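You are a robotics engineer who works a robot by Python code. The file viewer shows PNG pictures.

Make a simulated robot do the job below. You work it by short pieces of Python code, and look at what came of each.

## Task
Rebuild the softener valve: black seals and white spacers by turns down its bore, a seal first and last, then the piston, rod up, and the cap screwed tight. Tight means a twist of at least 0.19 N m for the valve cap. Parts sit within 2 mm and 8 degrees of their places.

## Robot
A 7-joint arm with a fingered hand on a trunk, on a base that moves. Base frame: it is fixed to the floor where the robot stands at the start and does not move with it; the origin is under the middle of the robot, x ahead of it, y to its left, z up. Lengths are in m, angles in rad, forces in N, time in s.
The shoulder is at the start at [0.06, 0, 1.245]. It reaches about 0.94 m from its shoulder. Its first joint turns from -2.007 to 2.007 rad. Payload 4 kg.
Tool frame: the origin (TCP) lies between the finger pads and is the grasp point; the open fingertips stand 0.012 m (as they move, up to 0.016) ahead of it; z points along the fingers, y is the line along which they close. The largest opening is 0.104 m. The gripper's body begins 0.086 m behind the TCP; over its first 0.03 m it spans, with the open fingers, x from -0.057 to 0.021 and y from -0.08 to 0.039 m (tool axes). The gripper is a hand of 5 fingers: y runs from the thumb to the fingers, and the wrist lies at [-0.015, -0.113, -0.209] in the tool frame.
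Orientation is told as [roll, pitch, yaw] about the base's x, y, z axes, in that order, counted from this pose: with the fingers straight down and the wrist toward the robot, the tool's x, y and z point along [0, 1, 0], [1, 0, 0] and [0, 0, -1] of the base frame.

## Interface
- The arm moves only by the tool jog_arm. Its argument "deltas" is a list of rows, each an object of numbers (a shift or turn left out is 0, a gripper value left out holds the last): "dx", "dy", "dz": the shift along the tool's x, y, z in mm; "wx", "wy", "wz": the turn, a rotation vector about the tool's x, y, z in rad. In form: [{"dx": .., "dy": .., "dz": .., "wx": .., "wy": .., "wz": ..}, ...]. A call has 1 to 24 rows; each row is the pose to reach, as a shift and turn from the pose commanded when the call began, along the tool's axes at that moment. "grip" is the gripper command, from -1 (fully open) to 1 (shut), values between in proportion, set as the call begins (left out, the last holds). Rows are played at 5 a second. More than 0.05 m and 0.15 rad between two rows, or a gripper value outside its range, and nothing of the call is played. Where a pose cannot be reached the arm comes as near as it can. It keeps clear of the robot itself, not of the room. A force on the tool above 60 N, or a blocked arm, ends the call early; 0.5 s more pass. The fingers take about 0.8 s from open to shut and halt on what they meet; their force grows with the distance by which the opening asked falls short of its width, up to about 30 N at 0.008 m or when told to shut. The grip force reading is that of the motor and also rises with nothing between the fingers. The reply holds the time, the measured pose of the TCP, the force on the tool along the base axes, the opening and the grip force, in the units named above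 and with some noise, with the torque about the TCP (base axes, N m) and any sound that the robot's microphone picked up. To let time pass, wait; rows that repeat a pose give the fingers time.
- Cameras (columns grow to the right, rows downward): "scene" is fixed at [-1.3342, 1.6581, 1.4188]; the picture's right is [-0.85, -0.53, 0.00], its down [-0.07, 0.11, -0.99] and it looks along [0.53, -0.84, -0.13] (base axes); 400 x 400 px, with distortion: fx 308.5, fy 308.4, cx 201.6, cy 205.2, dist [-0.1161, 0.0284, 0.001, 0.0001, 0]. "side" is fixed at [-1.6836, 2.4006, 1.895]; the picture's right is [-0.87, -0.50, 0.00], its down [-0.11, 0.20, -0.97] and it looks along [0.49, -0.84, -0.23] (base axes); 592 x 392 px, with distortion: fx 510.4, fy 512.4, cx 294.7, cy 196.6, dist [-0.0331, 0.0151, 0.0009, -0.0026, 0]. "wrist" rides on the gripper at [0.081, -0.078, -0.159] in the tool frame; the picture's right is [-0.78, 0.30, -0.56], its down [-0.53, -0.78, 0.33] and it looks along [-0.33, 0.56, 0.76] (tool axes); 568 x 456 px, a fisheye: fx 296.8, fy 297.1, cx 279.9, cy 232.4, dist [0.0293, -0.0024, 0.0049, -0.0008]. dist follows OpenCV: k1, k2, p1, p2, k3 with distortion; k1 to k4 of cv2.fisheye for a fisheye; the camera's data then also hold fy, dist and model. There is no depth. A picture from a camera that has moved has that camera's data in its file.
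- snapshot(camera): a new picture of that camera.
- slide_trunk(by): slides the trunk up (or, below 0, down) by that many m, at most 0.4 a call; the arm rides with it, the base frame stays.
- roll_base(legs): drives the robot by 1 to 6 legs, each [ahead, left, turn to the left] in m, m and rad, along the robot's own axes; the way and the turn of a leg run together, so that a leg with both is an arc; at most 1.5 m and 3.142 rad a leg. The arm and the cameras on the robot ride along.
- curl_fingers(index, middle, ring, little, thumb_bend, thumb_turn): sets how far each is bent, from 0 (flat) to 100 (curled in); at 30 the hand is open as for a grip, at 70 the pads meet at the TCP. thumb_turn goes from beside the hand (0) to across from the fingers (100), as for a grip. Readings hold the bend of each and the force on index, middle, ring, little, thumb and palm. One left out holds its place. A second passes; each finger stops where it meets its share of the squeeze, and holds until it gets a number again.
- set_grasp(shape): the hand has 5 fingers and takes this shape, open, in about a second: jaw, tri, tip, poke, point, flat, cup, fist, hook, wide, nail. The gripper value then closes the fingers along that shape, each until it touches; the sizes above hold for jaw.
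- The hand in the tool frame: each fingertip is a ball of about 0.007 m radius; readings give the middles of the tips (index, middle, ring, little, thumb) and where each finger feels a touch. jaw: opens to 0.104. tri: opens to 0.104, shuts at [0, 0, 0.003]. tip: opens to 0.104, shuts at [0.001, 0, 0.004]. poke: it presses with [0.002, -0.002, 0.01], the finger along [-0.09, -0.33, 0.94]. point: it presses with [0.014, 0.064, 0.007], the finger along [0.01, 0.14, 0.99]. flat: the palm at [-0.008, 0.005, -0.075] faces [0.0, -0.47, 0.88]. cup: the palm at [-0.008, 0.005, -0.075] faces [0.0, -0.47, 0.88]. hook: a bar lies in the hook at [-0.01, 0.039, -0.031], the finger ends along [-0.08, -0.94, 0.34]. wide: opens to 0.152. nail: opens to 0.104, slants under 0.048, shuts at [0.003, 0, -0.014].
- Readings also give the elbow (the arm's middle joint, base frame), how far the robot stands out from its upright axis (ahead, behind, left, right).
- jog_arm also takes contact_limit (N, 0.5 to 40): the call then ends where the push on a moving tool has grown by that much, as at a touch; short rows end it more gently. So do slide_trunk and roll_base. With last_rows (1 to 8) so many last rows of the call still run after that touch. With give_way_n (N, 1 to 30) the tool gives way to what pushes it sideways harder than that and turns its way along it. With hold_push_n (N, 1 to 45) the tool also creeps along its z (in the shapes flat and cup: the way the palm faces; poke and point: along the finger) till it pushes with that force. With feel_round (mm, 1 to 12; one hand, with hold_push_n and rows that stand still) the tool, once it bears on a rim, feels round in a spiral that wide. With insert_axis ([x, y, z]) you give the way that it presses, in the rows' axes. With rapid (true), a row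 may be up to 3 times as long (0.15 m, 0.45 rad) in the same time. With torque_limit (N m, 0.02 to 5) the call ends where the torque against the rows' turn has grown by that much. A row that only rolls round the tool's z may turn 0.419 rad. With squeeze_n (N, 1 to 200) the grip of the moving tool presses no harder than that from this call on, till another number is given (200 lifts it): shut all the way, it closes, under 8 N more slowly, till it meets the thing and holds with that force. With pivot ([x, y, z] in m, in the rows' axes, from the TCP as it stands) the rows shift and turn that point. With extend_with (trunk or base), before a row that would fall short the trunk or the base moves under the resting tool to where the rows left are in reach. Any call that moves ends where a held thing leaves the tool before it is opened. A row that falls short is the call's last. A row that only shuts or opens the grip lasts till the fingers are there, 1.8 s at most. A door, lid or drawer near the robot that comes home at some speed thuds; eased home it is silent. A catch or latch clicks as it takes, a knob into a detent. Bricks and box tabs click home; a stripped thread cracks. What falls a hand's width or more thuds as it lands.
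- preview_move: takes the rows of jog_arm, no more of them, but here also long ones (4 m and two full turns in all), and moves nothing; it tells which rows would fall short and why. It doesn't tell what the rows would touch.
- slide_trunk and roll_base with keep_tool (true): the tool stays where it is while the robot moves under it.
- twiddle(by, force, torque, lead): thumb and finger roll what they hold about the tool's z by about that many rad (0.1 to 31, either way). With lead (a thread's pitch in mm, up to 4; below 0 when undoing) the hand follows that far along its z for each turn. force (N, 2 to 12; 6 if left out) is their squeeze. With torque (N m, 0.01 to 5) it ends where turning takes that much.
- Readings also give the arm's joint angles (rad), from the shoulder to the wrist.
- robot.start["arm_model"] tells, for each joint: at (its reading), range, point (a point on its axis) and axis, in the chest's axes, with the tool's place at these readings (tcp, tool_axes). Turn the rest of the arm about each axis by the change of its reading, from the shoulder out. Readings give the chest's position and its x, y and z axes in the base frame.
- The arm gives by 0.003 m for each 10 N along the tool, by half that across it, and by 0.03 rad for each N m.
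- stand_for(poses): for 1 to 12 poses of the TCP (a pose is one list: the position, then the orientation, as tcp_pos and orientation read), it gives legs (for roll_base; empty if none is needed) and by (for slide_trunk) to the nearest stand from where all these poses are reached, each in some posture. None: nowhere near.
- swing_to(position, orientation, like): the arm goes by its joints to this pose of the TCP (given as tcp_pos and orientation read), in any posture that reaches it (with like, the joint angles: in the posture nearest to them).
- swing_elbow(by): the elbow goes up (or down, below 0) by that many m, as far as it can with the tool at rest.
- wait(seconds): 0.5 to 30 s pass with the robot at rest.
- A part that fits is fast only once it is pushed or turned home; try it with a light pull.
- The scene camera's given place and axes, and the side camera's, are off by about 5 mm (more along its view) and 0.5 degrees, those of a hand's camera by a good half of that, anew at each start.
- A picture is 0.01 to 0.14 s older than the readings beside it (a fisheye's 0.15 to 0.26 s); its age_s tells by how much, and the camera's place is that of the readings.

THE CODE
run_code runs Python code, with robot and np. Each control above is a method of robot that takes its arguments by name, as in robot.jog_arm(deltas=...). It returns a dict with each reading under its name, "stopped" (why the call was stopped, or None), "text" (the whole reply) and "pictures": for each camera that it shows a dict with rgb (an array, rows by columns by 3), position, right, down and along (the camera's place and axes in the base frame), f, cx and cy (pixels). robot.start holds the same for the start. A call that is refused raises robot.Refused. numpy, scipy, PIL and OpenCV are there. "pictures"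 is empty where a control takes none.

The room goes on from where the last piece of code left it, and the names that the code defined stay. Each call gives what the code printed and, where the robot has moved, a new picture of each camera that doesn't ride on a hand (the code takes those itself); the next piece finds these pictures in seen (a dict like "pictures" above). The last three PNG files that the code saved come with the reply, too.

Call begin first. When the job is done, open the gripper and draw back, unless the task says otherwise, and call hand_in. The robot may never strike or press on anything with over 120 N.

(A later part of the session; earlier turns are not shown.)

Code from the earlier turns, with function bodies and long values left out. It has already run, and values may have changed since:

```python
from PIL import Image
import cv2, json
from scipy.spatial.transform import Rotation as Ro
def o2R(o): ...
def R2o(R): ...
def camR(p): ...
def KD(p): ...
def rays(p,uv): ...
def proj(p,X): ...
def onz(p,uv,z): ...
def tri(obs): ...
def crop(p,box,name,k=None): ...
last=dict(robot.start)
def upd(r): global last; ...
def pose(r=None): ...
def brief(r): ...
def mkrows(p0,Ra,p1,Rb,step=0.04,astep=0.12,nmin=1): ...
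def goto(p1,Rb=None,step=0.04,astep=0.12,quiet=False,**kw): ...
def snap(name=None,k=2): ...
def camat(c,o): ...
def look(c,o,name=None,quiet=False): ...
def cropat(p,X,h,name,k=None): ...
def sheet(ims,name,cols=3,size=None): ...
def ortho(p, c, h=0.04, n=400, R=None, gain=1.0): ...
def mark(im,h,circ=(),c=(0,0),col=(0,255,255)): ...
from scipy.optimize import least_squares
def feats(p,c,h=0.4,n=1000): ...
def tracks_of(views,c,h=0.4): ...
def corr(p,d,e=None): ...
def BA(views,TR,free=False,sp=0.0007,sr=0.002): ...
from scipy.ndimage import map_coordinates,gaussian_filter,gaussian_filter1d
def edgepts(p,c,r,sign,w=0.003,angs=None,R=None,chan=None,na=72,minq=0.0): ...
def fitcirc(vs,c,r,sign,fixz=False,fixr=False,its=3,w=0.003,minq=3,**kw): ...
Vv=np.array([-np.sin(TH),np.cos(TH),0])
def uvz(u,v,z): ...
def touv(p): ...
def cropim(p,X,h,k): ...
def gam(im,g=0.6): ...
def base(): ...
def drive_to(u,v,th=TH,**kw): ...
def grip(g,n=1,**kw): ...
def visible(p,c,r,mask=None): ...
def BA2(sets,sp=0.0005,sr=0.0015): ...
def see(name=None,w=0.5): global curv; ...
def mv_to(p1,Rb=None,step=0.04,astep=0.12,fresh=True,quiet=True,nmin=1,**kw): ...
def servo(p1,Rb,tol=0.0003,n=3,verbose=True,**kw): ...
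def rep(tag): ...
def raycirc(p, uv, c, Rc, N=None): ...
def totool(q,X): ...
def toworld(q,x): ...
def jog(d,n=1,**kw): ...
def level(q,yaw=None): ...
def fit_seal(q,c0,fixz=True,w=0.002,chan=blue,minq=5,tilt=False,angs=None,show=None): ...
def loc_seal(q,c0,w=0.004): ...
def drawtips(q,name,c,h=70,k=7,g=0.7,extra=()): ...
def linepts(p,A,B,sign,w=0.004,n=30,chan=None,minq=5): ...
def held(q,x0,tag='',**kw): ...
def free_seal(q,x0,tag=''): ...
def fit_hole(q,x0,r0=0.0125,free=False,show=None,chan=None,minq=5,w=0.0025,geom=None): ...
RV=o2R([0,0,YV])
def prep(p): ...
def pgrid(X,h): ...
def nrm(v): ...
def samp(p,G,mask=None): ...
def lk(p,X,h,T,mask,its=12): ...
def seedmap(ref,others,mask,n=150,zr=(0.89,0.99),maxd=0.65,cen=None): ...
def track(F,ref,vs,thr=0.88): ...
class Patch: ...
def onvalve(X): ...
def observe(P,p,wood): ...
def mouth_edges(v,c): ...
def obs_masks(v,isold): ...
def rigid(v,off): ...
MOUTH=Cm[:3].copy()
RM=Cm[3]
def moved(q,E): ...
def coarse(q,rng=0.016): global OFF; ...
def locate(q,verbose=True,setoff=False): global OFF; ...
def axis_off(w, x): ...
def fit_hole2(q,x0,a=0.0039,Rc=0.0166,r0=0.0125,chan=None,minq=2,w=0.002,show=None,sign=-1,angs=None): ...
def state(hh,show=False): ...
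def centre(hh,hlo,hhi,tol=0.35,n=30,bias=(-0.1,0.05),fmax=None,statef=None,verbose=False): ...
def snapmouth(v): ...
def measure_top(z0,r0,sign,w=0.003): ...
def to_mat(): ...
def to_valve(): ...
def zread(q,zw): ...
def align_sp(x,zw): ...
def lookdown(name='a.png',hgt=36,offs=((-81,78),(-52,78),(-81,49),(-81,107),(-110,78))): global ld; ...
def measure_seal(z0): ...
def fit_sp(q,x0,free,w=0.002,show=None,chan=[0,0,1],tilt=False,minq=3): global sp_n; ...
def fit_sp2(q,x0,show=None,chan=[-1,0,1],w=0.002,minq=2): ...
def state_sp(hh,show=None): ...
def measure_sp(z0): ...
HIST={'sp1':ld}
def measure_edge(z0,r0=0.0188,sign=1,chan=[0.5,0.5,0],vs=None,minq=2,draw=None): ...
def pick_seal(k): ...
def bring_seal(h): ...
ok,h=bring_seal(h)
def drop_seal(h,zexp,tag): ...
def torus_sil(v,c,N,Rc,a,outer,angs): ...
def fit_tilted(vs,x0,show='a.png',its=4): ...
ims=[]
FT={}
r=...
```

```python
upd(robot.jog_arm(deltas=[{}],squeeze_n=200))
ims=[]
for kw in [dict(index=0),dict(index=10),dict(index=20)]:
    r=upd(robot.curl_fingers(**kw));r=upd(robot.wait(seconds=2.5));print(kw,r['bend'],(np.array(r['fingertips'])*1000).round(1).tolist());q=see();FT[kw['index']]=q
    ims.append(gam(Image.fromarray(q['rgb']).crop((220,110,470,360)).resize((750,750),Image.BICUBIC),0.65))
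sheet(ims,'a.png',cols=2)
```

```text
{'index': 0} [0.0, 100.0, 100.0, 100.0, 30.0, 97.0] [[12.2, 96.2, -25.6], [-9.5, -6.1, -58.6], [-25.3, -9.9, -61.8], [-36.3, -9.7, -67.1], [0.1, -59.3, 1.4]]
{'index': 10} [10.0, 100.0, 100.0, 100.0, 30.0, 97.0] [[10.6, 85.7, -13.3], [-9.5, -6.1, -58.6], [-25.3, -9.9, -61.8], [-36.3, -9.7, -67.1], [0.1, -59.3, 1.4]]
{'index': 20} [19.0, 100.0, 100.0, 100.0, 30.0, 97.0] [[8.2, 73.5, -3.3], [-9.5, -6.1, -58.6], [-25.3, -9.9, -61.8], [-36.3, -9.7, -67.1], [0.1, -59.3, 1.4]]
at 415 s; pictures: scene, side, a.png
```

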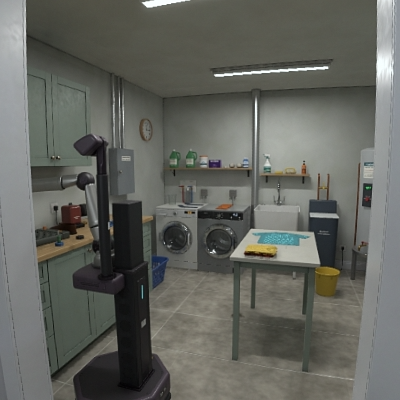

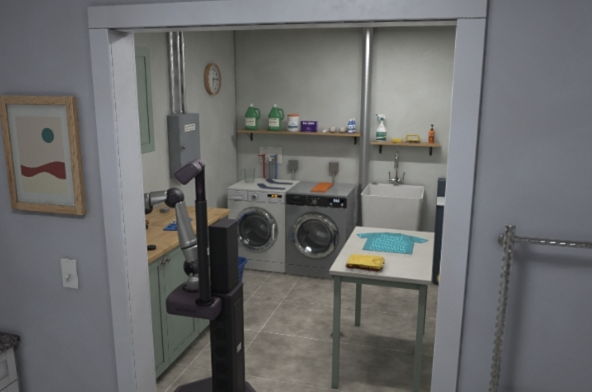

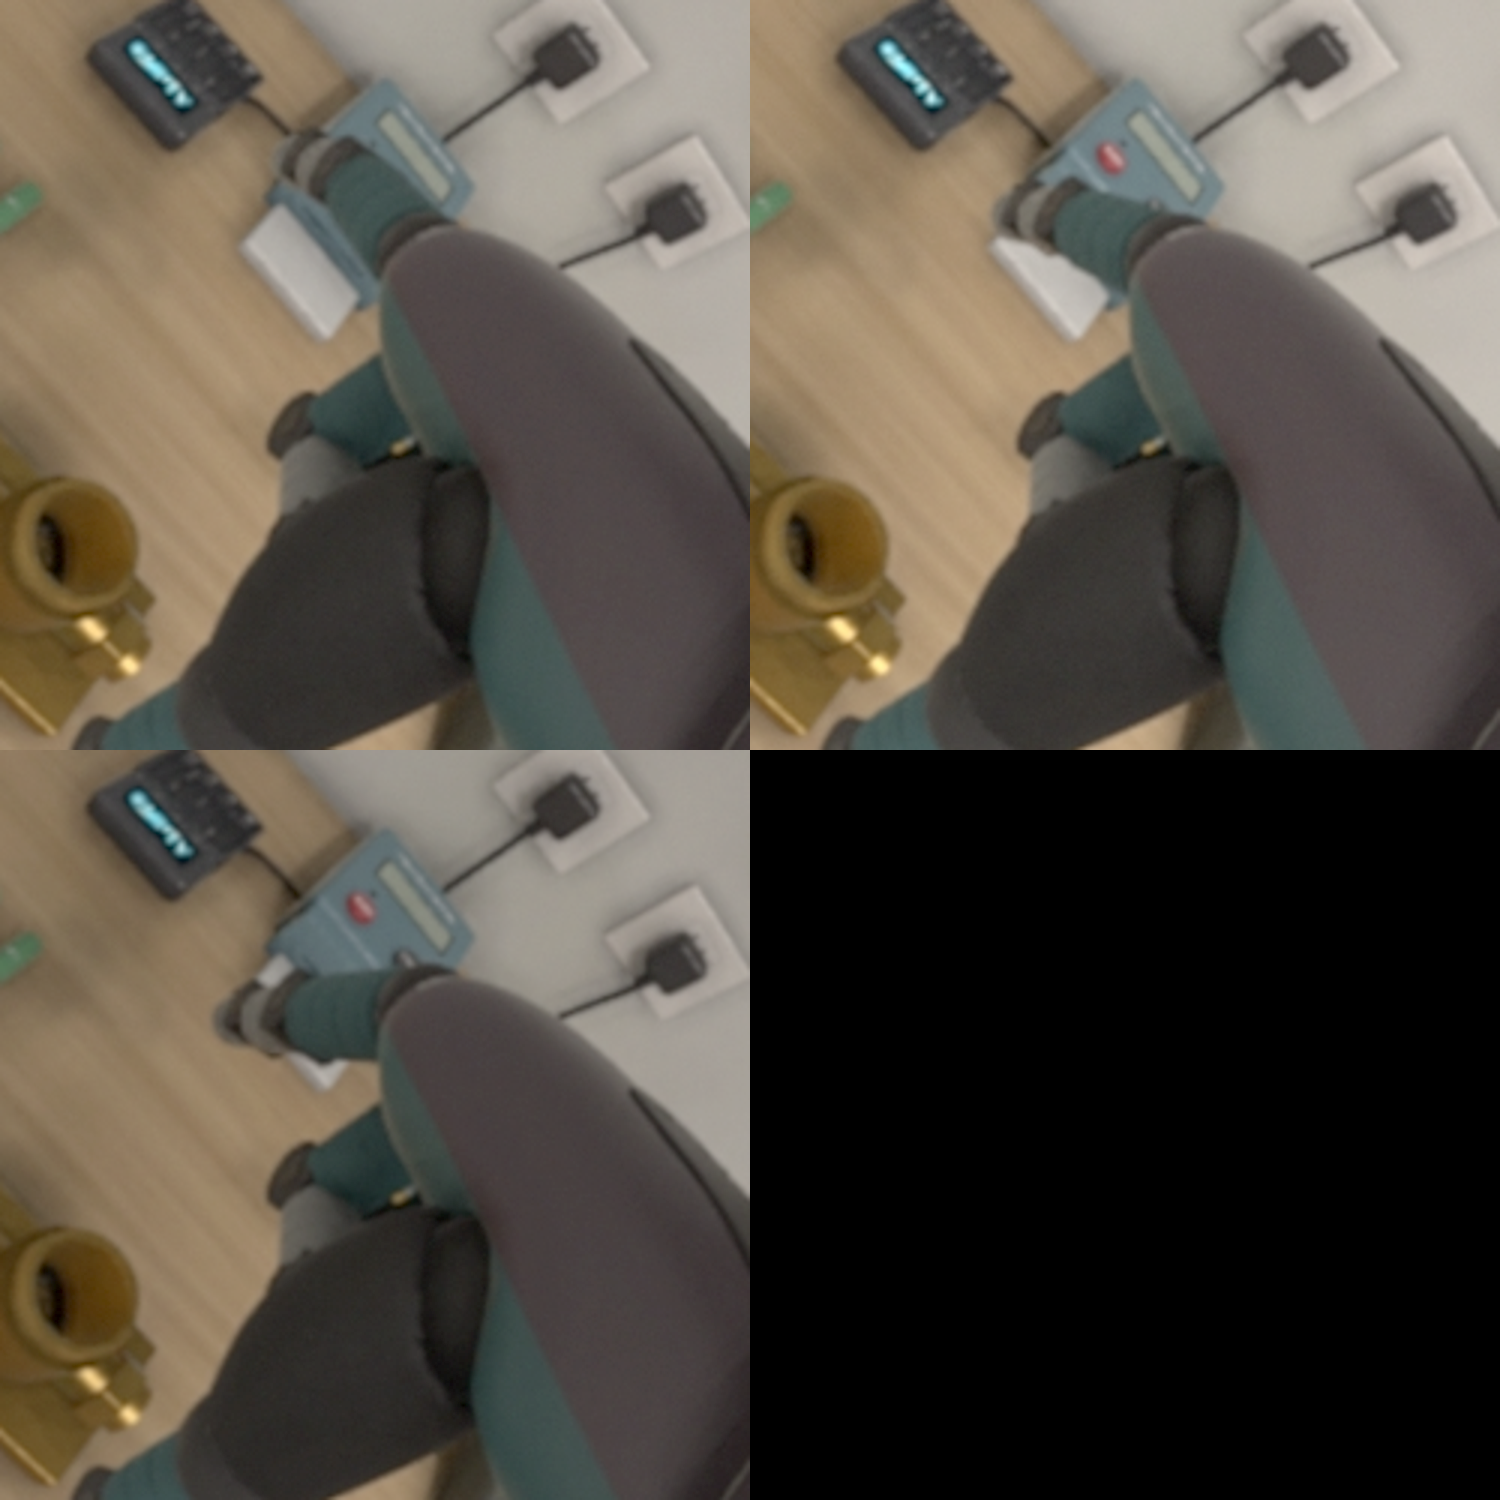

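```python
def onx(q,uv,xt_):
    o=totool(q,q['position']);d=q['tR'].T@rays(q,uv)[0];return ((o+d*(xt_/1000-o[0])/d[0])*1000).round(1)
q=FT[0]
for n,uv,xx_ in [('MCP',(425,262),9),('PIP0',(335,180),10.5),('DIP0',(303,163),11.4),('PIP10',(1065-750,215),10),('DIP10',(1027-750,208),10.3),('PIP20',(290,265),8.6),('DIP20',(245,268),8.4),('midPIP',(305,432),-9.3)]:
    print(n,onx(q,np.array(uv)/3+[220,110],xx_))
print(proj(q,toworld(q,[0.0122,0.0962,-0.0256]))*3-[660,330])
ph=np.radians(40)
print(last['joint angles'],last['tcp_pos'])
```

```text
MCP [  9.   31.6 -74.9]
PIP0 [ 10.5  77.4 -41. ]
DIP0 [ 11.4  95.3 -25.1]
PIP10 [ 10.   69.2 -35.8]
DIP10 [ 10.3  84.5 -17.1]
PIP20 [  8.6  58.3 -29. ]
DIP20 [ 8.4 70.4 -7.1]
midPIP [ -9.3  24.9 -25.1]
[[302.7667 157.8267]]
[0.113, 0.304, 0.623, 1.386, -0.33, 0.878, 0.264] [0.3684, 0.9251, 1.108]
at 415 s; pictures: none, as the robot has not moved
```

```python
upd(robot.curl_fingers(index=14));upd(robot.wait(seconds=2));tip=np.array(last['fingertips'][0]);print(tip)
def probeR(lean_dir,lean):
    # finger upright; its tip leans toward lean_dir (world xy)
    R=RV@Ro.from_rotvec([np.radians(37.4),0,0]).as_matrix()
    ax=np.cross([0,0,-1.],np.r_[lean_dir,0]);return Ro.from_rotvec(ax*lean).as_matrix()@R
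hi=np.array([-0.38,0.93]);hi/=np.linalg.norm(hi)
RP=probeR(hi,np.radians(7))
print((RP@[0.01,0.607,0.795]))
tp=MOUTH+[0,0,0.035]-RP@tip
print(robot.preview_move(deltas=mkrows(q['tp'],q['tR'],tp,RP))['text'])
mv_to(tp+[0,0,0.02],RP);mv_to(tp,RP);q=see('w.png');print(last['joint angles'])
print(fitcirc([q],MOUTH,RM,1,fixz=True,w=0.003))
drawtips(q,'a.png',MOUTH,h=80,k=6,g=0.6,extra=[(MOUTH,RM,(0,255,255))])
```

```text
[ 0.0091  0.0788 -0.0072]
[-0.0519  0.121  -0.9916]
every row is in reach
fingertips at the last pose, as now bent (base frame): [[0.416, 0.92, 1.018], [0.399, 0.874, 1.106], [0.407, 0.861, 1.109], [0.416, 0.852, 1.112], [0.326, 0.844, 1.089]]
[0.065, 0.686, 0.592, 0.929, -0.237, 1.588, 0.11]
(array([0.4175, 0.9211, 0.984 ]), np.float64(0.02024782154099411), np.float64(0.21611871736460647), 54)
a.png box (215, 111, 375, 271) k 6
at 421 s; pictures: scene, side, w.png, a.png
```

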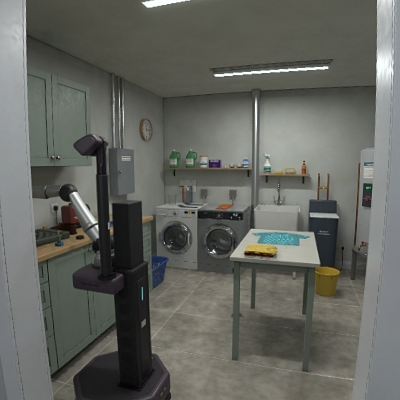

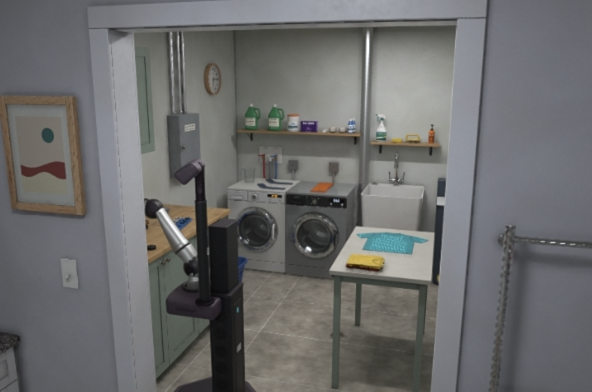

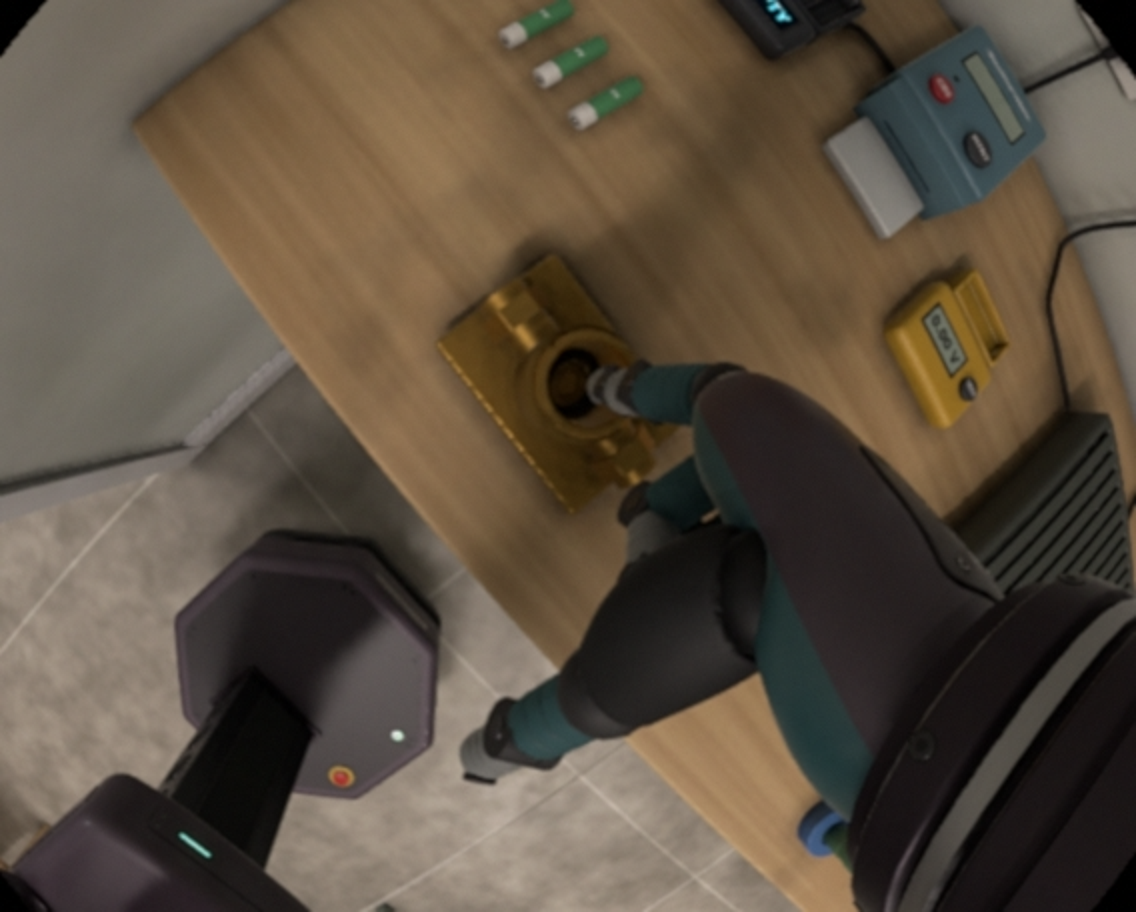

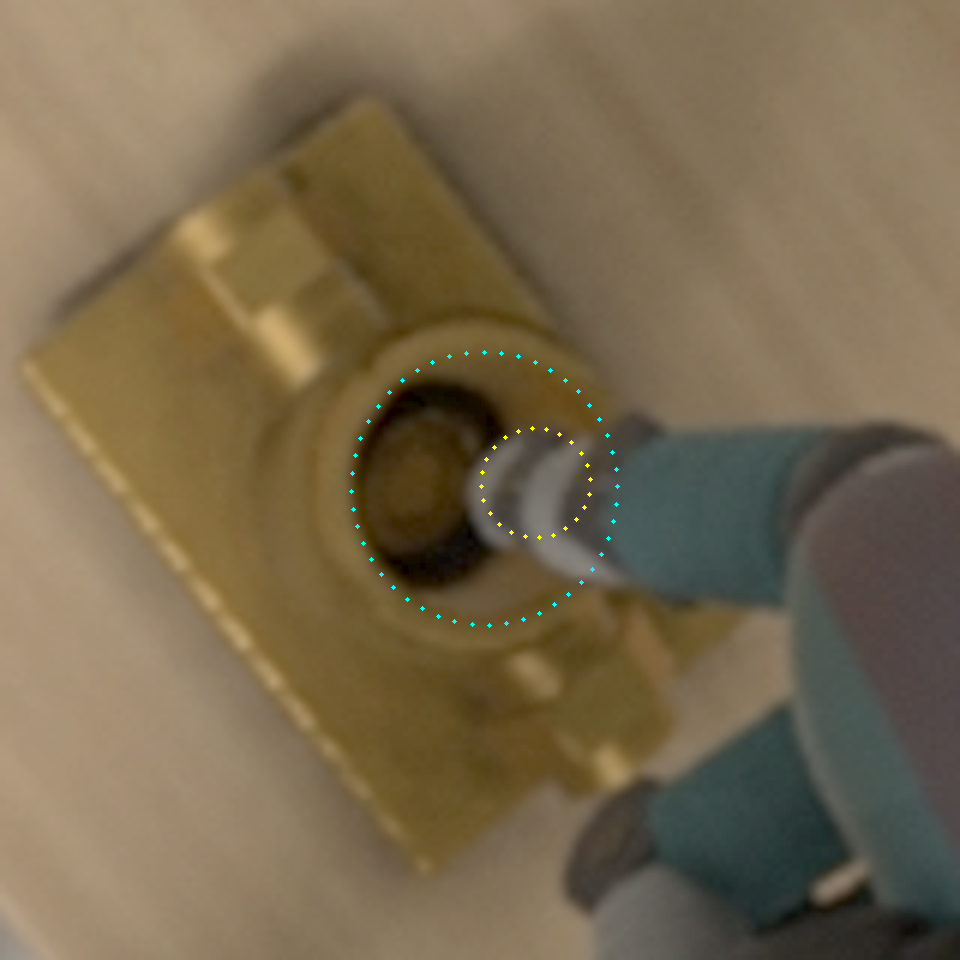

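```python
tipc=tip+np.array([1.0,-0.8,0.6])/1000
def ploc(tag='',pic=None):
    q=see();w=locate(q,verbose=False);T=toworld(w,tipc+(np.array(last['fingertips'][0])-tip))-MOUTH
    mf=[l for l in last['text'].split('\n') if l.startswith(('mean force','touch'))]
    print(tag,'tip along hi %.1f across %.1f depth %.1f'%(T[:2]@hi*1000,T[:2]@[hi[1],-hi[0]]*1000,-T[2]*1000),'| tip',last['fingertips'][0],last['finger forces'],mf)
    if pic: drawtips(w,pic,MOUTH,h=55,k=8,g=0.55)
    return w
def pmove(w,along,across,depth,n=None,lim=3,**kw):
    T=MOUTH+np.r_[(hi*along+np.array([hi[1],-hi[0]])*across)/1000,-depth/1000]
    d=w['tR'].T@(T-toworld(w,tipc))*1000
    n=n or max(1,int(np.ceil(np.linalg.norm(d)/2.5)))
    return jog(d,n=min(n,24),contact_limit=lim,**kw)
w=ploc('hover');pmove(w,5,0,-12);w=ploc();pmove(w,8,0,10);w=ploc();pmove(w,10.5,0,22);w=ploc('in','a.png')
r=pmove(w,10.5,0,32,lim=3);w=ploc('press','b.png')
```

```text
hover tip along hi 1.0 across -1.4 depth -33.9 | tip [0.0091, 0.0788, -0.0072] [0.1, 0.1, 0.0, 0.0, 0.0, 0.0] ['mean force: [-0.19, -0.12, 0.08]']
 tip along hi 5.2 across 0.2 depth -13.3 | tip [0.0091, 0.0788, -0.0072] [0.0, 0.1, 0.0, 0.0, 0.0, 0.1] ['mean force: [-0.06, 0.16, 0.14]']
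 tip along hi 7.5 across -0.9 depth 11.0 | tip [0.0091, 0.0788, -0.0072] [0.0, 0.1, 0.0, 0.0, 0.0, 0.0] ['mean force: [-0.25, 0.07, -0.13]']
in tip along hi 9.8 across 0.3 depth 22.2 | tip [0.0091, 0.0788, -0.0072] [0.0, 0.0, 0.0, 0.1, 0.1, 0.1] ['mean force: [0.07, -0.35, 0.08]']
a.png box (264, 146, 374, 256) k 8
t 430.4 p [0.3635, 0.8841, 0.9967] o [0.154, 0.627, 0.634] F [-0.9, -1.1, 1.4] M [0.01, -0.03, -0.03] w 0.1266 gf 0.2 ff [1.4, 0.0, 0.0, 0.0, 0.0, 0.0] STOP: stopped in row 4: the force on the tool changed by as much as was asked; the commanded pose now lies on the row's line, as far along as the tool got
   | touch: [[0.012, 0.0875, -0.0069], -, -, -, -]
   | joints allow a turn about the tool's z of: [1.396, -1.396]
   | stopped in row 4: the force on the tool changed by as much as was asked; the commanded pose now lies on the row's line, as far along as the tool got
press tip along hi 12.9 across 5.4 depth 26.7 | tip [0.01, 0.0832, -0.0122] [5.9, 0.1, 0.0, 0.0, 0.1, 0.1] ['mean force: [-1.48, -2.65, 1.02]', 'touch: [[0.0124, 0.0884, -0.0159], -, -, -, -]']
b.png box (269, 146, 379, 256) k 8
at 431 s; pictures: scene, side, a.png, b.png
```

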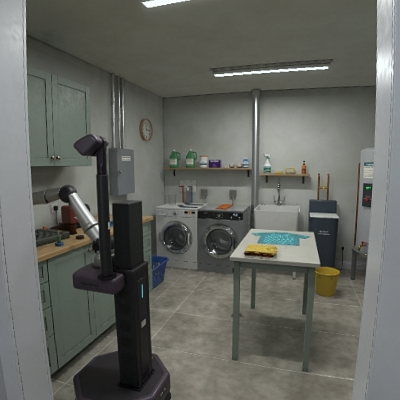

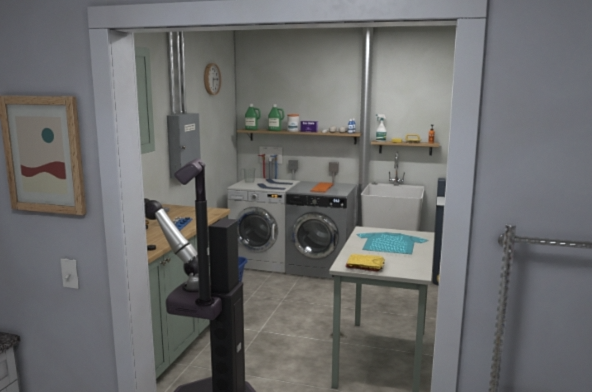

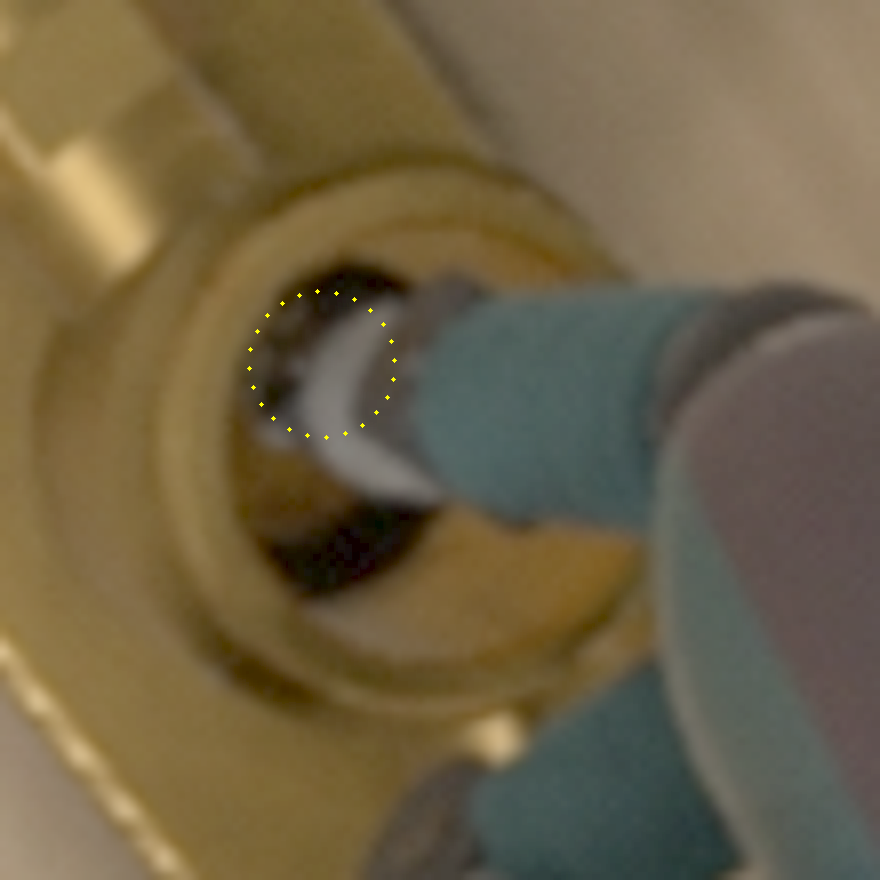

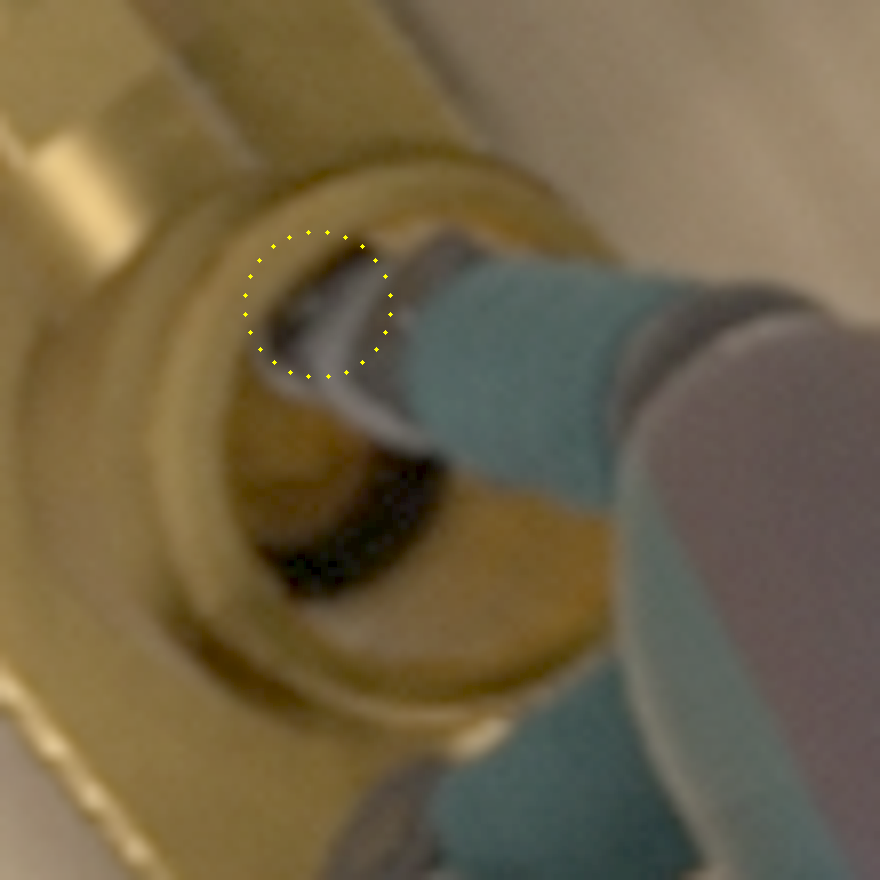

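```python
print(last['bend'],last['grasp_force'])
r=upd(robot.wait(seconds=1));print(r['bend'],r['finger forces'],r['fingertips'][0],r['wrist_force'])
pmove(w,7,-4,28,lim=8);w=ploc('side');print(last['bend'])
pmove(w,4,-4,15,lim=8);w=ploc('up');print(last['bend'])
pmove(w,0,0,-30,lim=8);w=ploc('out','a.png');print(last['bend'])
```

```text
[11.0, 100.0, 100.0, 100.0, 30.0, 97.0] 3.4
[15.0, 100.0, 100.0, 100.0, 30.0, 97.0] [0.8, 0.0, 0.0, 0.1, 0.0, 0.0] [0.0065, 0.0789, -0.0076] [-0.1, 0.1, 0.5]
side tip along hi 6.9 across 3.7 depth 28.6 | tip [0.0078, 0.0843, -0.0111] [0.0, 0.0, 0.0, 0.0, 0.0, 0.0] ['mean force: [0.25, 0.0, 0.01]']
[10.0, 100.0, 100.0, 100.0, 30.0, 97.0]
up tip along hi 3.7 across 2.2 depth 16.9 | tip [0.0078, 0.0843, -0.0111] [0.1, 0.1, 0.1, 0.0, 0.1, 0.0] ['mean force: [0.03, 0.26, -0.01]']
[10.0, 100.0, 100.0, 100.0, 30.0, 97.0]
out tip along hi -0.2 across 7.6 depth -30.6 | tip [0.0078, 0.0843, -0.0111] [0.0, 0.0, 0.1, 0.1, 0.0, 0.0] ['mean force: [0.05, -0.44, 0.06]']
a.png box (237, 137, 347, 247) k 8
[10.0, 100.0, 100.0, 100.0, 30.0, 97.0]
at 440 s; pictures: scene, side, a.png
```

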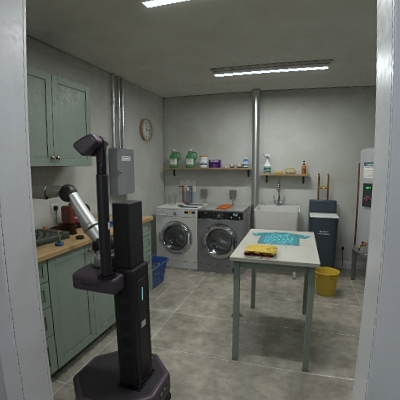

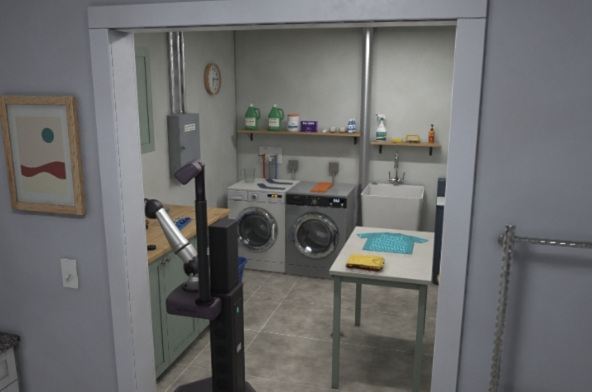

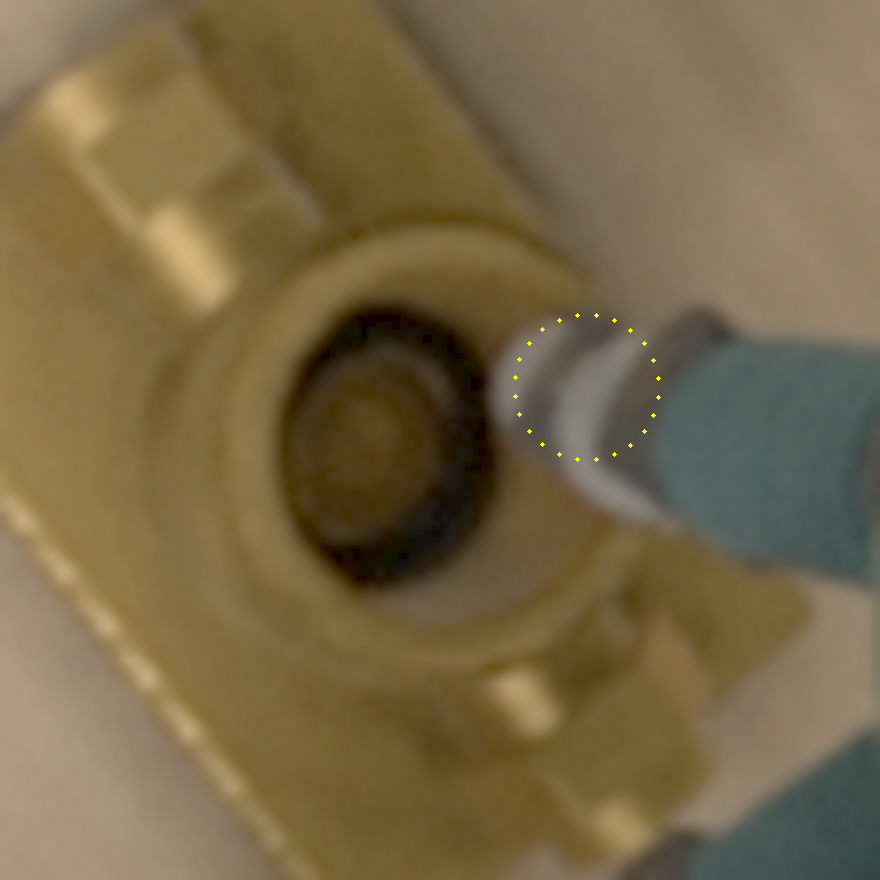

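```python
mv_to(w['tp']+[0,0,0.04]-0.14*Vv)
r=upd(robot.set_grasp(shape='point'));r=upd(robot.wait(seconds=1.5));print(r['bend'],r['fingertips'])
r=upd(robot.curl_fingers(thumb_bend=30,thumb_turn=100));r=upd(robot.wait(seconds=2));print(r['bend'],r['fingertips'])
tip=np.array(r['fingertips'][0])
q=see('w.png');print(touv(toworld(q,tip)))
```

```text
[29.0, 100.0, 100.0, 100.0, 99.0, 87.0] [[0.0129, 0.0591, 0.0028], [-0.0095, -0.0061, -0.0586], [-0.0253, -0.0099, -0.0618], [-0.0363, -0.0097, -0.0671], [0.0182, 0.031, -0.0279]]
[29.0, 100.0, 100.0, 100.0, 30.0, 97.0] [[0.0129, 0.0591, 0.0028], [-0.0095, -0.0061, -0.0586], [-0.0253, -0.0099, -0.0618], [-0.0363, -0.0097, -0.0671], [0.0, -0.0591, 0.0019]]
[0.6122 0.6455 1.0593]
at 448 s; pictures: scene, side, w.png
```

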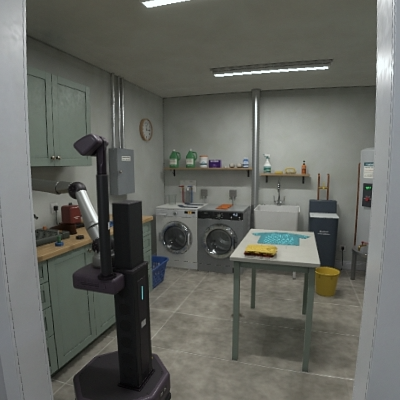

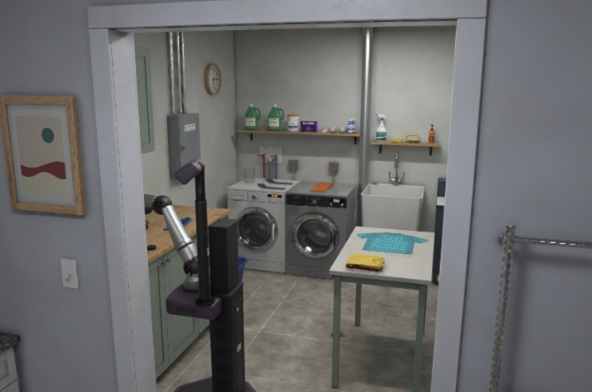

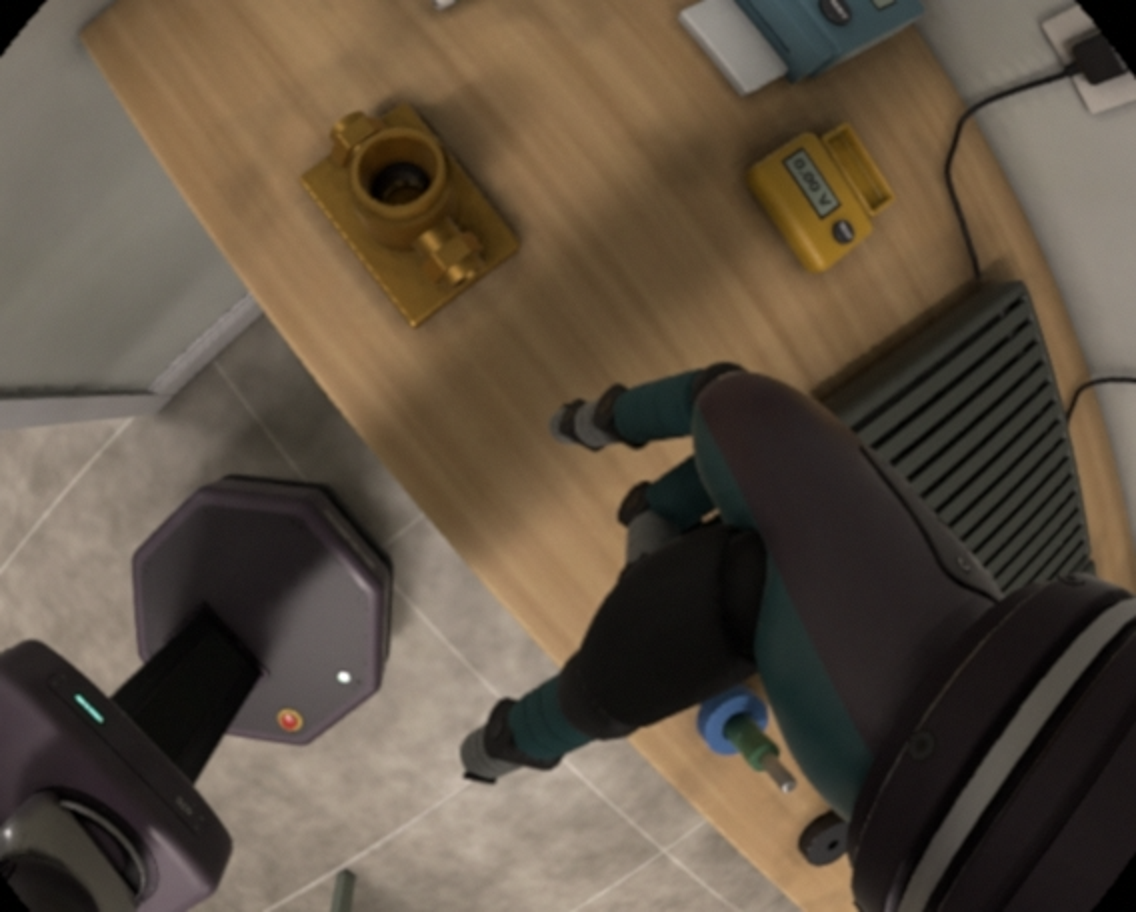

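```python
def presstest(pitch,nmax=9):
    tip=np.array(last['fingertips'][0]);R=RV@Ro.from_rotvec([np.radians(pitch),0,0]).as_matrix()
    T=uvz(0.62,0.63,0.898+0.009+0.02);mv_to(T+[0,0,0.05]-R@tip,R);mv_to(T-R@tip,R);q=see()
    dn=q['tR'].T@[0,0,-1.]
    r=jog(dn*14,n=5,contact_limit=2)
    for i in range(nmax+8):
        r=jog(dn*0.8);r=upd(robot.wait(seconds=0.6))
        mf=[l for l in r['text'].split('\n') if l.startswith(('mean force','touch'))]
        print(i,round(toworld(see(w=0),tip)[2],4),r['bend'][0],r['fingertips'][0],r['finger forces'][0],mf)
        if r['finger forces'][0]>6 or abs(r['fingertips'][0][1]-tip[1])>0.004:break
    jog(-dn*40,n=2);r=upd(robot.wait(seconds=1));print('after',r['bend'][0],r['fingertips'][0])
upd(robot.curl_fingers(index=14));upd(robot.wait(seconds=2));print(last['bend'],last['fingertips'][0])
presstest(37)
```

```text
[13.0, 100.0, 100.0, 100.0, 30.0, 97.0] [0.0092, 0.0813, -0.0088]
0 0.9151 13.0 [0.0092, 0.0813, -0.0088] 0.0 ['mean force: [-0.02, 0.16, -0.2]']
1 0.9122 13.0 [0.0092, 0.0813, -0.0088] 0.0 ['mean force: [0.35, -0.47, 0.24]']
2 0.9115 13.0 [0.0092, 0.0813, -0.0088] 0.0 ['mean force: [0.08, 0.01, -0.12]']
3 0.9112 13.0 [0.0092, 0.0813, -0.0088] 0.0 ['mean force: [-0.03, 0.19, 0.43]']
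4 0.9098 13.0 [0.0092, 0.0813, -0.0088] 0.0 ['mean force: [-0.23, 0.28, 0.1]']
5 0.9089 13.0 [0.0092, 0.0813, -0.0088] 0.1 ['mean force: [-0.11, 0.15, -0.24]']
6 0.9085 13.0 [0.0092, 0.0813, -0.0088] 0.0 ['mean force: [0.24, -0.21, -0.04]']
7 0.908 13.0 [0.0092, 0.0813, -0.0088] 0.0 ['mean force: [0.13, 0.31, -0.08]']
8 0.9077 13.0 [0.0092, 0.0813, -0.0088] 0.0 ['mean force: [-0.26, 0.26, 0.31]']
9 0.9075 13.0 [0.0092, 0.0813, -0.0088] 0.0 ['mean force: [-0.04, -0.1, -0.12]']
10 0.9064 13.0 [0.0092, 0.0813, -0.0088] 0.0 ['mean force: [0.28, 0.5, -0.26]']
11 0.9056 6.0 [0.0094, 0.088, -0.0156] 0.2 ['mean force: [0.19, 0.07, 0.59]']
after 15.0 [0.008, 0.0783, -0.0086]
at 471 s; pictures: scene, side
```

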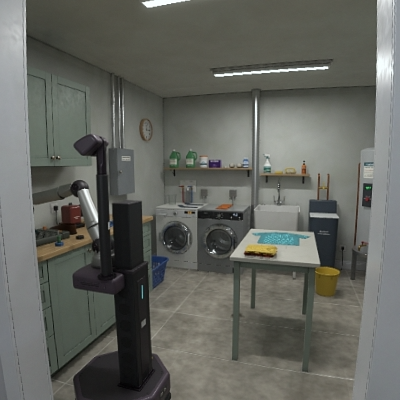

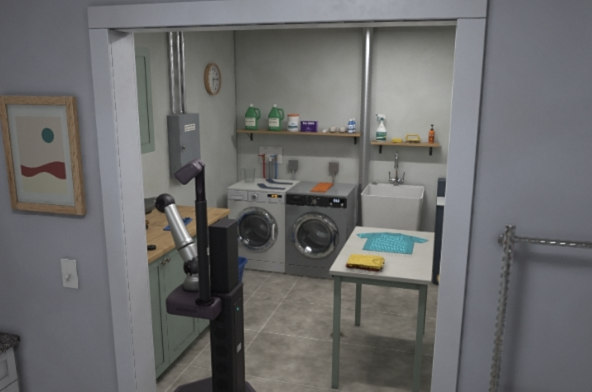

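```python
mv_to(see(w=0)['tp']+[0,0,0.02])
upd(robot.set_grasp(shape='tip'));grip(-1,3,squeeze_n=200);print(last['bend'],last['fingertips'])
r=upd(robot.set_grasp(shape='point'));r=upd(robot.wait(seconds=1.5));print(r['bend'],r['fingertips'])
r=upd(robot.curl_fingers(thumb_bend=30,thumb_turn=100));r=upd(robot.wait(seconds=2));print(r['bend'],r['fingertips'])
def presstest(pitch,nmax=9):
    tip=np.array(last['fingertips'][0]);R=RV@Ro.from_rotvec([np.radians(pitch),0,0]).as_matrix()
    T=uvz(0.62,0.63,0.898+0.009+0.02);mv_to(T+[0,0,0.03]-R@tip,R);mv_to(T-R@tip,R);q=see()
    dn=q['tR'].T@[0,0,-1.]
    r=jog(dn*((toworld(q,tip)[2]-0.9095)*1000),n=6,contact_limit=2)
    for i in range(nmax+8):
        r=jog(dn*0.8);r=upd(robot.wait(seconds=0.6))
        mf=[l for l in r['text'].split('\n') if l.startswith(('mean force','touch'))]
        print(i,round(toworld(see(w=0),tip)[2],4),r['bend'][0],r['fingertips'][0],r['finger forces'][0],mf)
        if r['finger forces'][0]>6 or abs(r['fingertips'][0][1]-tip[1])>0.004:break
    jog(-dn*40,n=2);r=upd(robot.wait(seconds=1));print('after',r['bend'][0],r['fingertips'][0])
presstest(24)
```

```text
[30.0, 93.0, 95.0, 96.0, 30.0, 97.0] [[-0.0006, 0.0594, 0.0013], [-0.0088, -0.0036, -0.0467], [-0.025, -0.0071, -0.056], [-0.0367, -0.008, -0.0616], [0.0, -0.0591, 0.0019]]
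[29.0, 100.0, 100.0, 100.0, 99.0, 87.0] [[0.0147, 0.0633, -0.0005], [-0.0102, -0.0076, -0.0573], [-0.0256, -0.0106, -0.0634], [-0.0376, -0.0103, -0.0676], [0.0184, 0.0307, -0.0266]]
[29.0, 100.0, 100.0, 100.0, 30.0, 97.0] [[0.0147, 0.0633, -0.0005], [-0.0102, -0.0076, -0.0573], [-0.0256, -0.0106, -0.0634], [-0.0376, -0.0103, -0.0676], [0.0001, -0.0594, 0.0021]]
0 0.9106 29.0 [0.0147, 0.0633, -0.0005] 0.0 ['mean force: [0.36, 0.15, 0.31]']
1 0.9096 29.0 [0.0147, 0.0633, -0.0005] 0.0 ['mean force: [0.11, -0.21, 0.07]']
2 0.907 29.0 [0.0147, 0.0633, -0.0005] 0.0 ['mean force: [-0.17, -0.37, 0.04]']
3 0.9082 29.0 [0.0147, 0.0633, -0.0005] 0.0 ['mean force: [0.24, 0.03, -0.04]']
4 0.9077 29.0 [0.0147, 0.0633, -0.0005] 0.5 ['mean force: [0.22, -0.34, 0.62]', 'touch: [[0.011, 0.0683, 0.0044], -, -, -, -]']
5 0.9077 29.0 [0.0147, 0.0633, -0.0005] 0.4 ['mean force: [-0.22, 0.25, 0.25]', 'touch: [[0.011, 0.0689, 0.0051], -, -, -, -]']
6 0.9073 29.0 [0.0144, 0.0622, 0.0002] 1.7 ['mean force: [0.15, -0.41, 1.29]', 'touch: [[0.0094, 0.0686, 0.0055], -, -, -, -]']
7 0.9069 30.0 [0.0144, 0.0622, 0.0002] 4.1 ['mean force: [-0.35, -0.4, 3.52]', 'touch: [[0.011, 0.0679, 0.0053], -, -, -, -]']
8 0.9072 30.0 [0.013, 0.0611, 0.0001] 6.0 ['mean force: [-0.76, -0.4, 6.1]', 'touch: [[0.0098, 0.0681, 0.0042], -, -, -, -]']
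9 0.9068 30.0 [0.013, 0.0611, 0.0001] 7.5 ['mean force: [-1.69, -0.18, 7.87]', 'touch: [[0.0108, 0.0671, 0.0064], -, -, -, -]']
after 29.0 [0.0143, 0.0634, 0.0001]
at 495 s; pictures: scene, side
```

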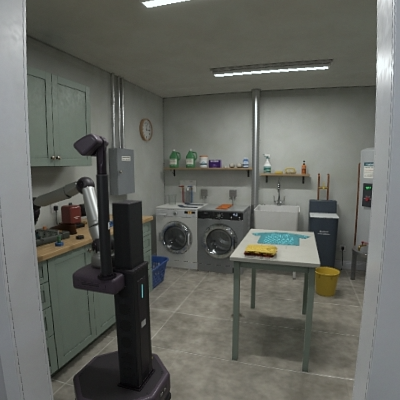

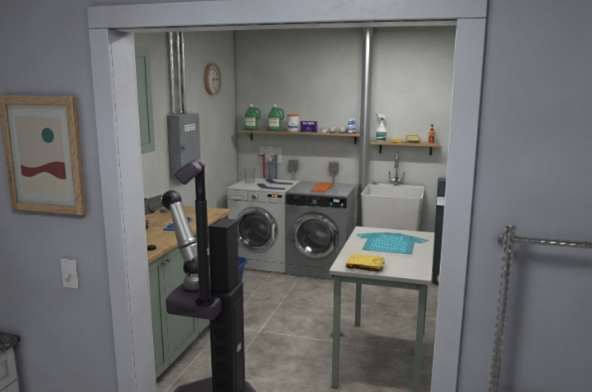

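```python
tip=np.array([0.0144,0.0634,0.0]);tipc=tip+np.array([0.7,-0.7,0.5])/1000
def probeR(lean_dir,lean,pitch=23):
    R=RV@Ro.from_rotvec([np.radians(pitch),0,0]).as_matrix()
    ax=np.cross([0,0,-1.],np.r_[lean_dir,0]);return Ro.from_rotvec(ax*lean).as_matrix()@R
RP=probeR(hi,np.radians(4))
q=see(w=0);mv_to([q['tp'][0],q['tp'][1],1.07]);mv_to(MOUTH+[0,0,0.06]-RP@tip,RP);mv_to(MOUTH+[0,0,0.03]-RP@tip,RP)
print(last['joint angles'])
w=ploc('hover','a.png');pmove(w,5,-2,-12);w=ploc();pmove(w,8,-2,10);w=ploc();pmove(w,10.5,-2,22);w=ploc('in')
for dep in np.arange(26,40,1.2):
    r=pmove(w,10.5,-2,dep,n=2,lim=4);w=ploc('d%.1f'%dep)
    if last['finger forces'][0]>3.5 or r['stopped']:break
drawtips(w,'b.png',MOUTH,h=55,k=8,g=0.55)
```

```text
[0.161, 0.538, 0.63, 1.216, -0.267, 1.215, 0.127]
hover tip along hi 0.1 across -1.1 depth -29.6 | tip [0.0143, 0.0634, 0.0001] [0.1, 0.0, 0.0, 0.0, 0.0, 0.0] ['mean force: [0.13, 0.08, -0.11]']
a.png box (219, 154, 329, 264) k 8
 tip along hi 4.0 across -1.2 depth -11.7 | tip [0.0143, 0.0634, 0.0001] [0.1, 0.1, 0.1, 0.0, 0.0, 0.0] ['mean force: [-0.31, 0.02, 0.27]']
 tip along hi 9.2 across -1.1 depth 10.3 | tip [0.0143, 0.0634, 0.0001] [0.1, 0.0, 0.0, 0.0, 0.0, 0.0] ['mean force: [-0.02, 0.2, -0.19]']
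in tip along hi 10.5 across -2.0 depth 22.0 | tip [0.0143, 0.0634, 0.0001] [0.0, 0.1, 0.0, 0.0, 0.0, 0.1] ['mean force: [0.27, 0.07, -0.3]']
d26.0 tip along hi 11.1 across -1.7 depth 25.9 | tip [0.0143, 0.0634, 0.0001] [0.0, 0.0, 0.1, 0.0, 0.0, 0.1] ['mean force: [0.06, 0.02, -0.05]']
d27.2 tip along hi 10.2 across -2.7 depth 26.5 | tip [0.0143, 0.0634, 0.0001] [0.6, 0.0, 0.0, 0.0, 0.0, 0.1] ['mean force: [0.11, 0.11, 0.59]', 'touch: [[0.0192, 0.0679, 0.0051], -, -, -, -]']
d28.4 tip along hi 9.3 across -1.9 depth 29.4 | tip [0.0143, 0.0634, 0.0001] [0.1, 0.0, 0.1, 0.0, 0.0, 0.1] ['mean force: [-0.09, 0.04, 0.43]']
d29.6 tip along hi 10.1 across -1.8 depth 29.7 | tip [0.0143, 0.0634, 0.0001] [0.0, 0.0, 0.1, 0.0, 0.0, 0.1] ['mean force: [0.3, 0.1, -0.37]']
d30.8 tip along hi 10.9 across -1.7 depth 30.2 | tip [0.0143, 0.0634, 0.0001] [0.0, 0.0, 0.0, 0.0, 0.0, 0.1] ['mean force: [-0.13, -0.17, -0.1]']
d32.0 tip along hi 10.4 across -2.4 depth 32.3 | tip [0.0143, 0.0634, 0.0001] [0.0, 0.0, 0.0, 0.0, 0.0, 0.1] ['mean force: [0.17, -0.03, 0.35]']
d33.2 tip along hi 10.5 across -1.2 depth 32.3 | tip [0.0143, 0.0634, 0.0001] [0.0, 0.0, 0.1, 0.0, 0.1, 0.1] ['mean force: [0.25, -0.07, 0.07]']
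d34.4 tip along hi 10.1 across -2.6 depth 35.2 | tip [0.0143, 0.0634, 0.0001] [0.0, 0.0, 0.1, 0.0, 0.0, 0.0] ['mean force: [0.08, -0.11, 0.25]']
d35.6 tip along hi 10.1 across -2.1 depth 36.3 | tip [0.0143, 0.0634, 0.0001] [0.0, 0.0, 0.0, 0.0, 0.0, 0.0] ['mean force: [0.01, -0.17, -0.28]']
d36.8 tip along hi 10.8 across -1.8 depth 37.0 | tip [0.0143, 0.0634, 0.0001] [0.1, 0.0, 0.0, 0.0, 0.0, 0.0] ['mean force: [-0.03, 0.12, 0.59]']
d38.0 tip along hi 10.3 across -2.4 depth 37.8 | tip [0.0143, 0.0634, 0.0001] [0.0, 0.0, 0.0, 0.1, 0.0, 0.0] ['mean force: [-0.06, 0.38, -0.05]']
d39.2 tip along hi 9.9 across -1.3 depth 39.4 | tip [0.0143, 0.0634, 0.0001] [0.0, 0.0, 0.0, 0.1, 0.0, 0.0] ['mean force: [0.21, -0.18, 0.23]']
b.png box (265, 151, 375, 261) k 8
at 522 s; pictures: scene, side, a.png, b.png
```

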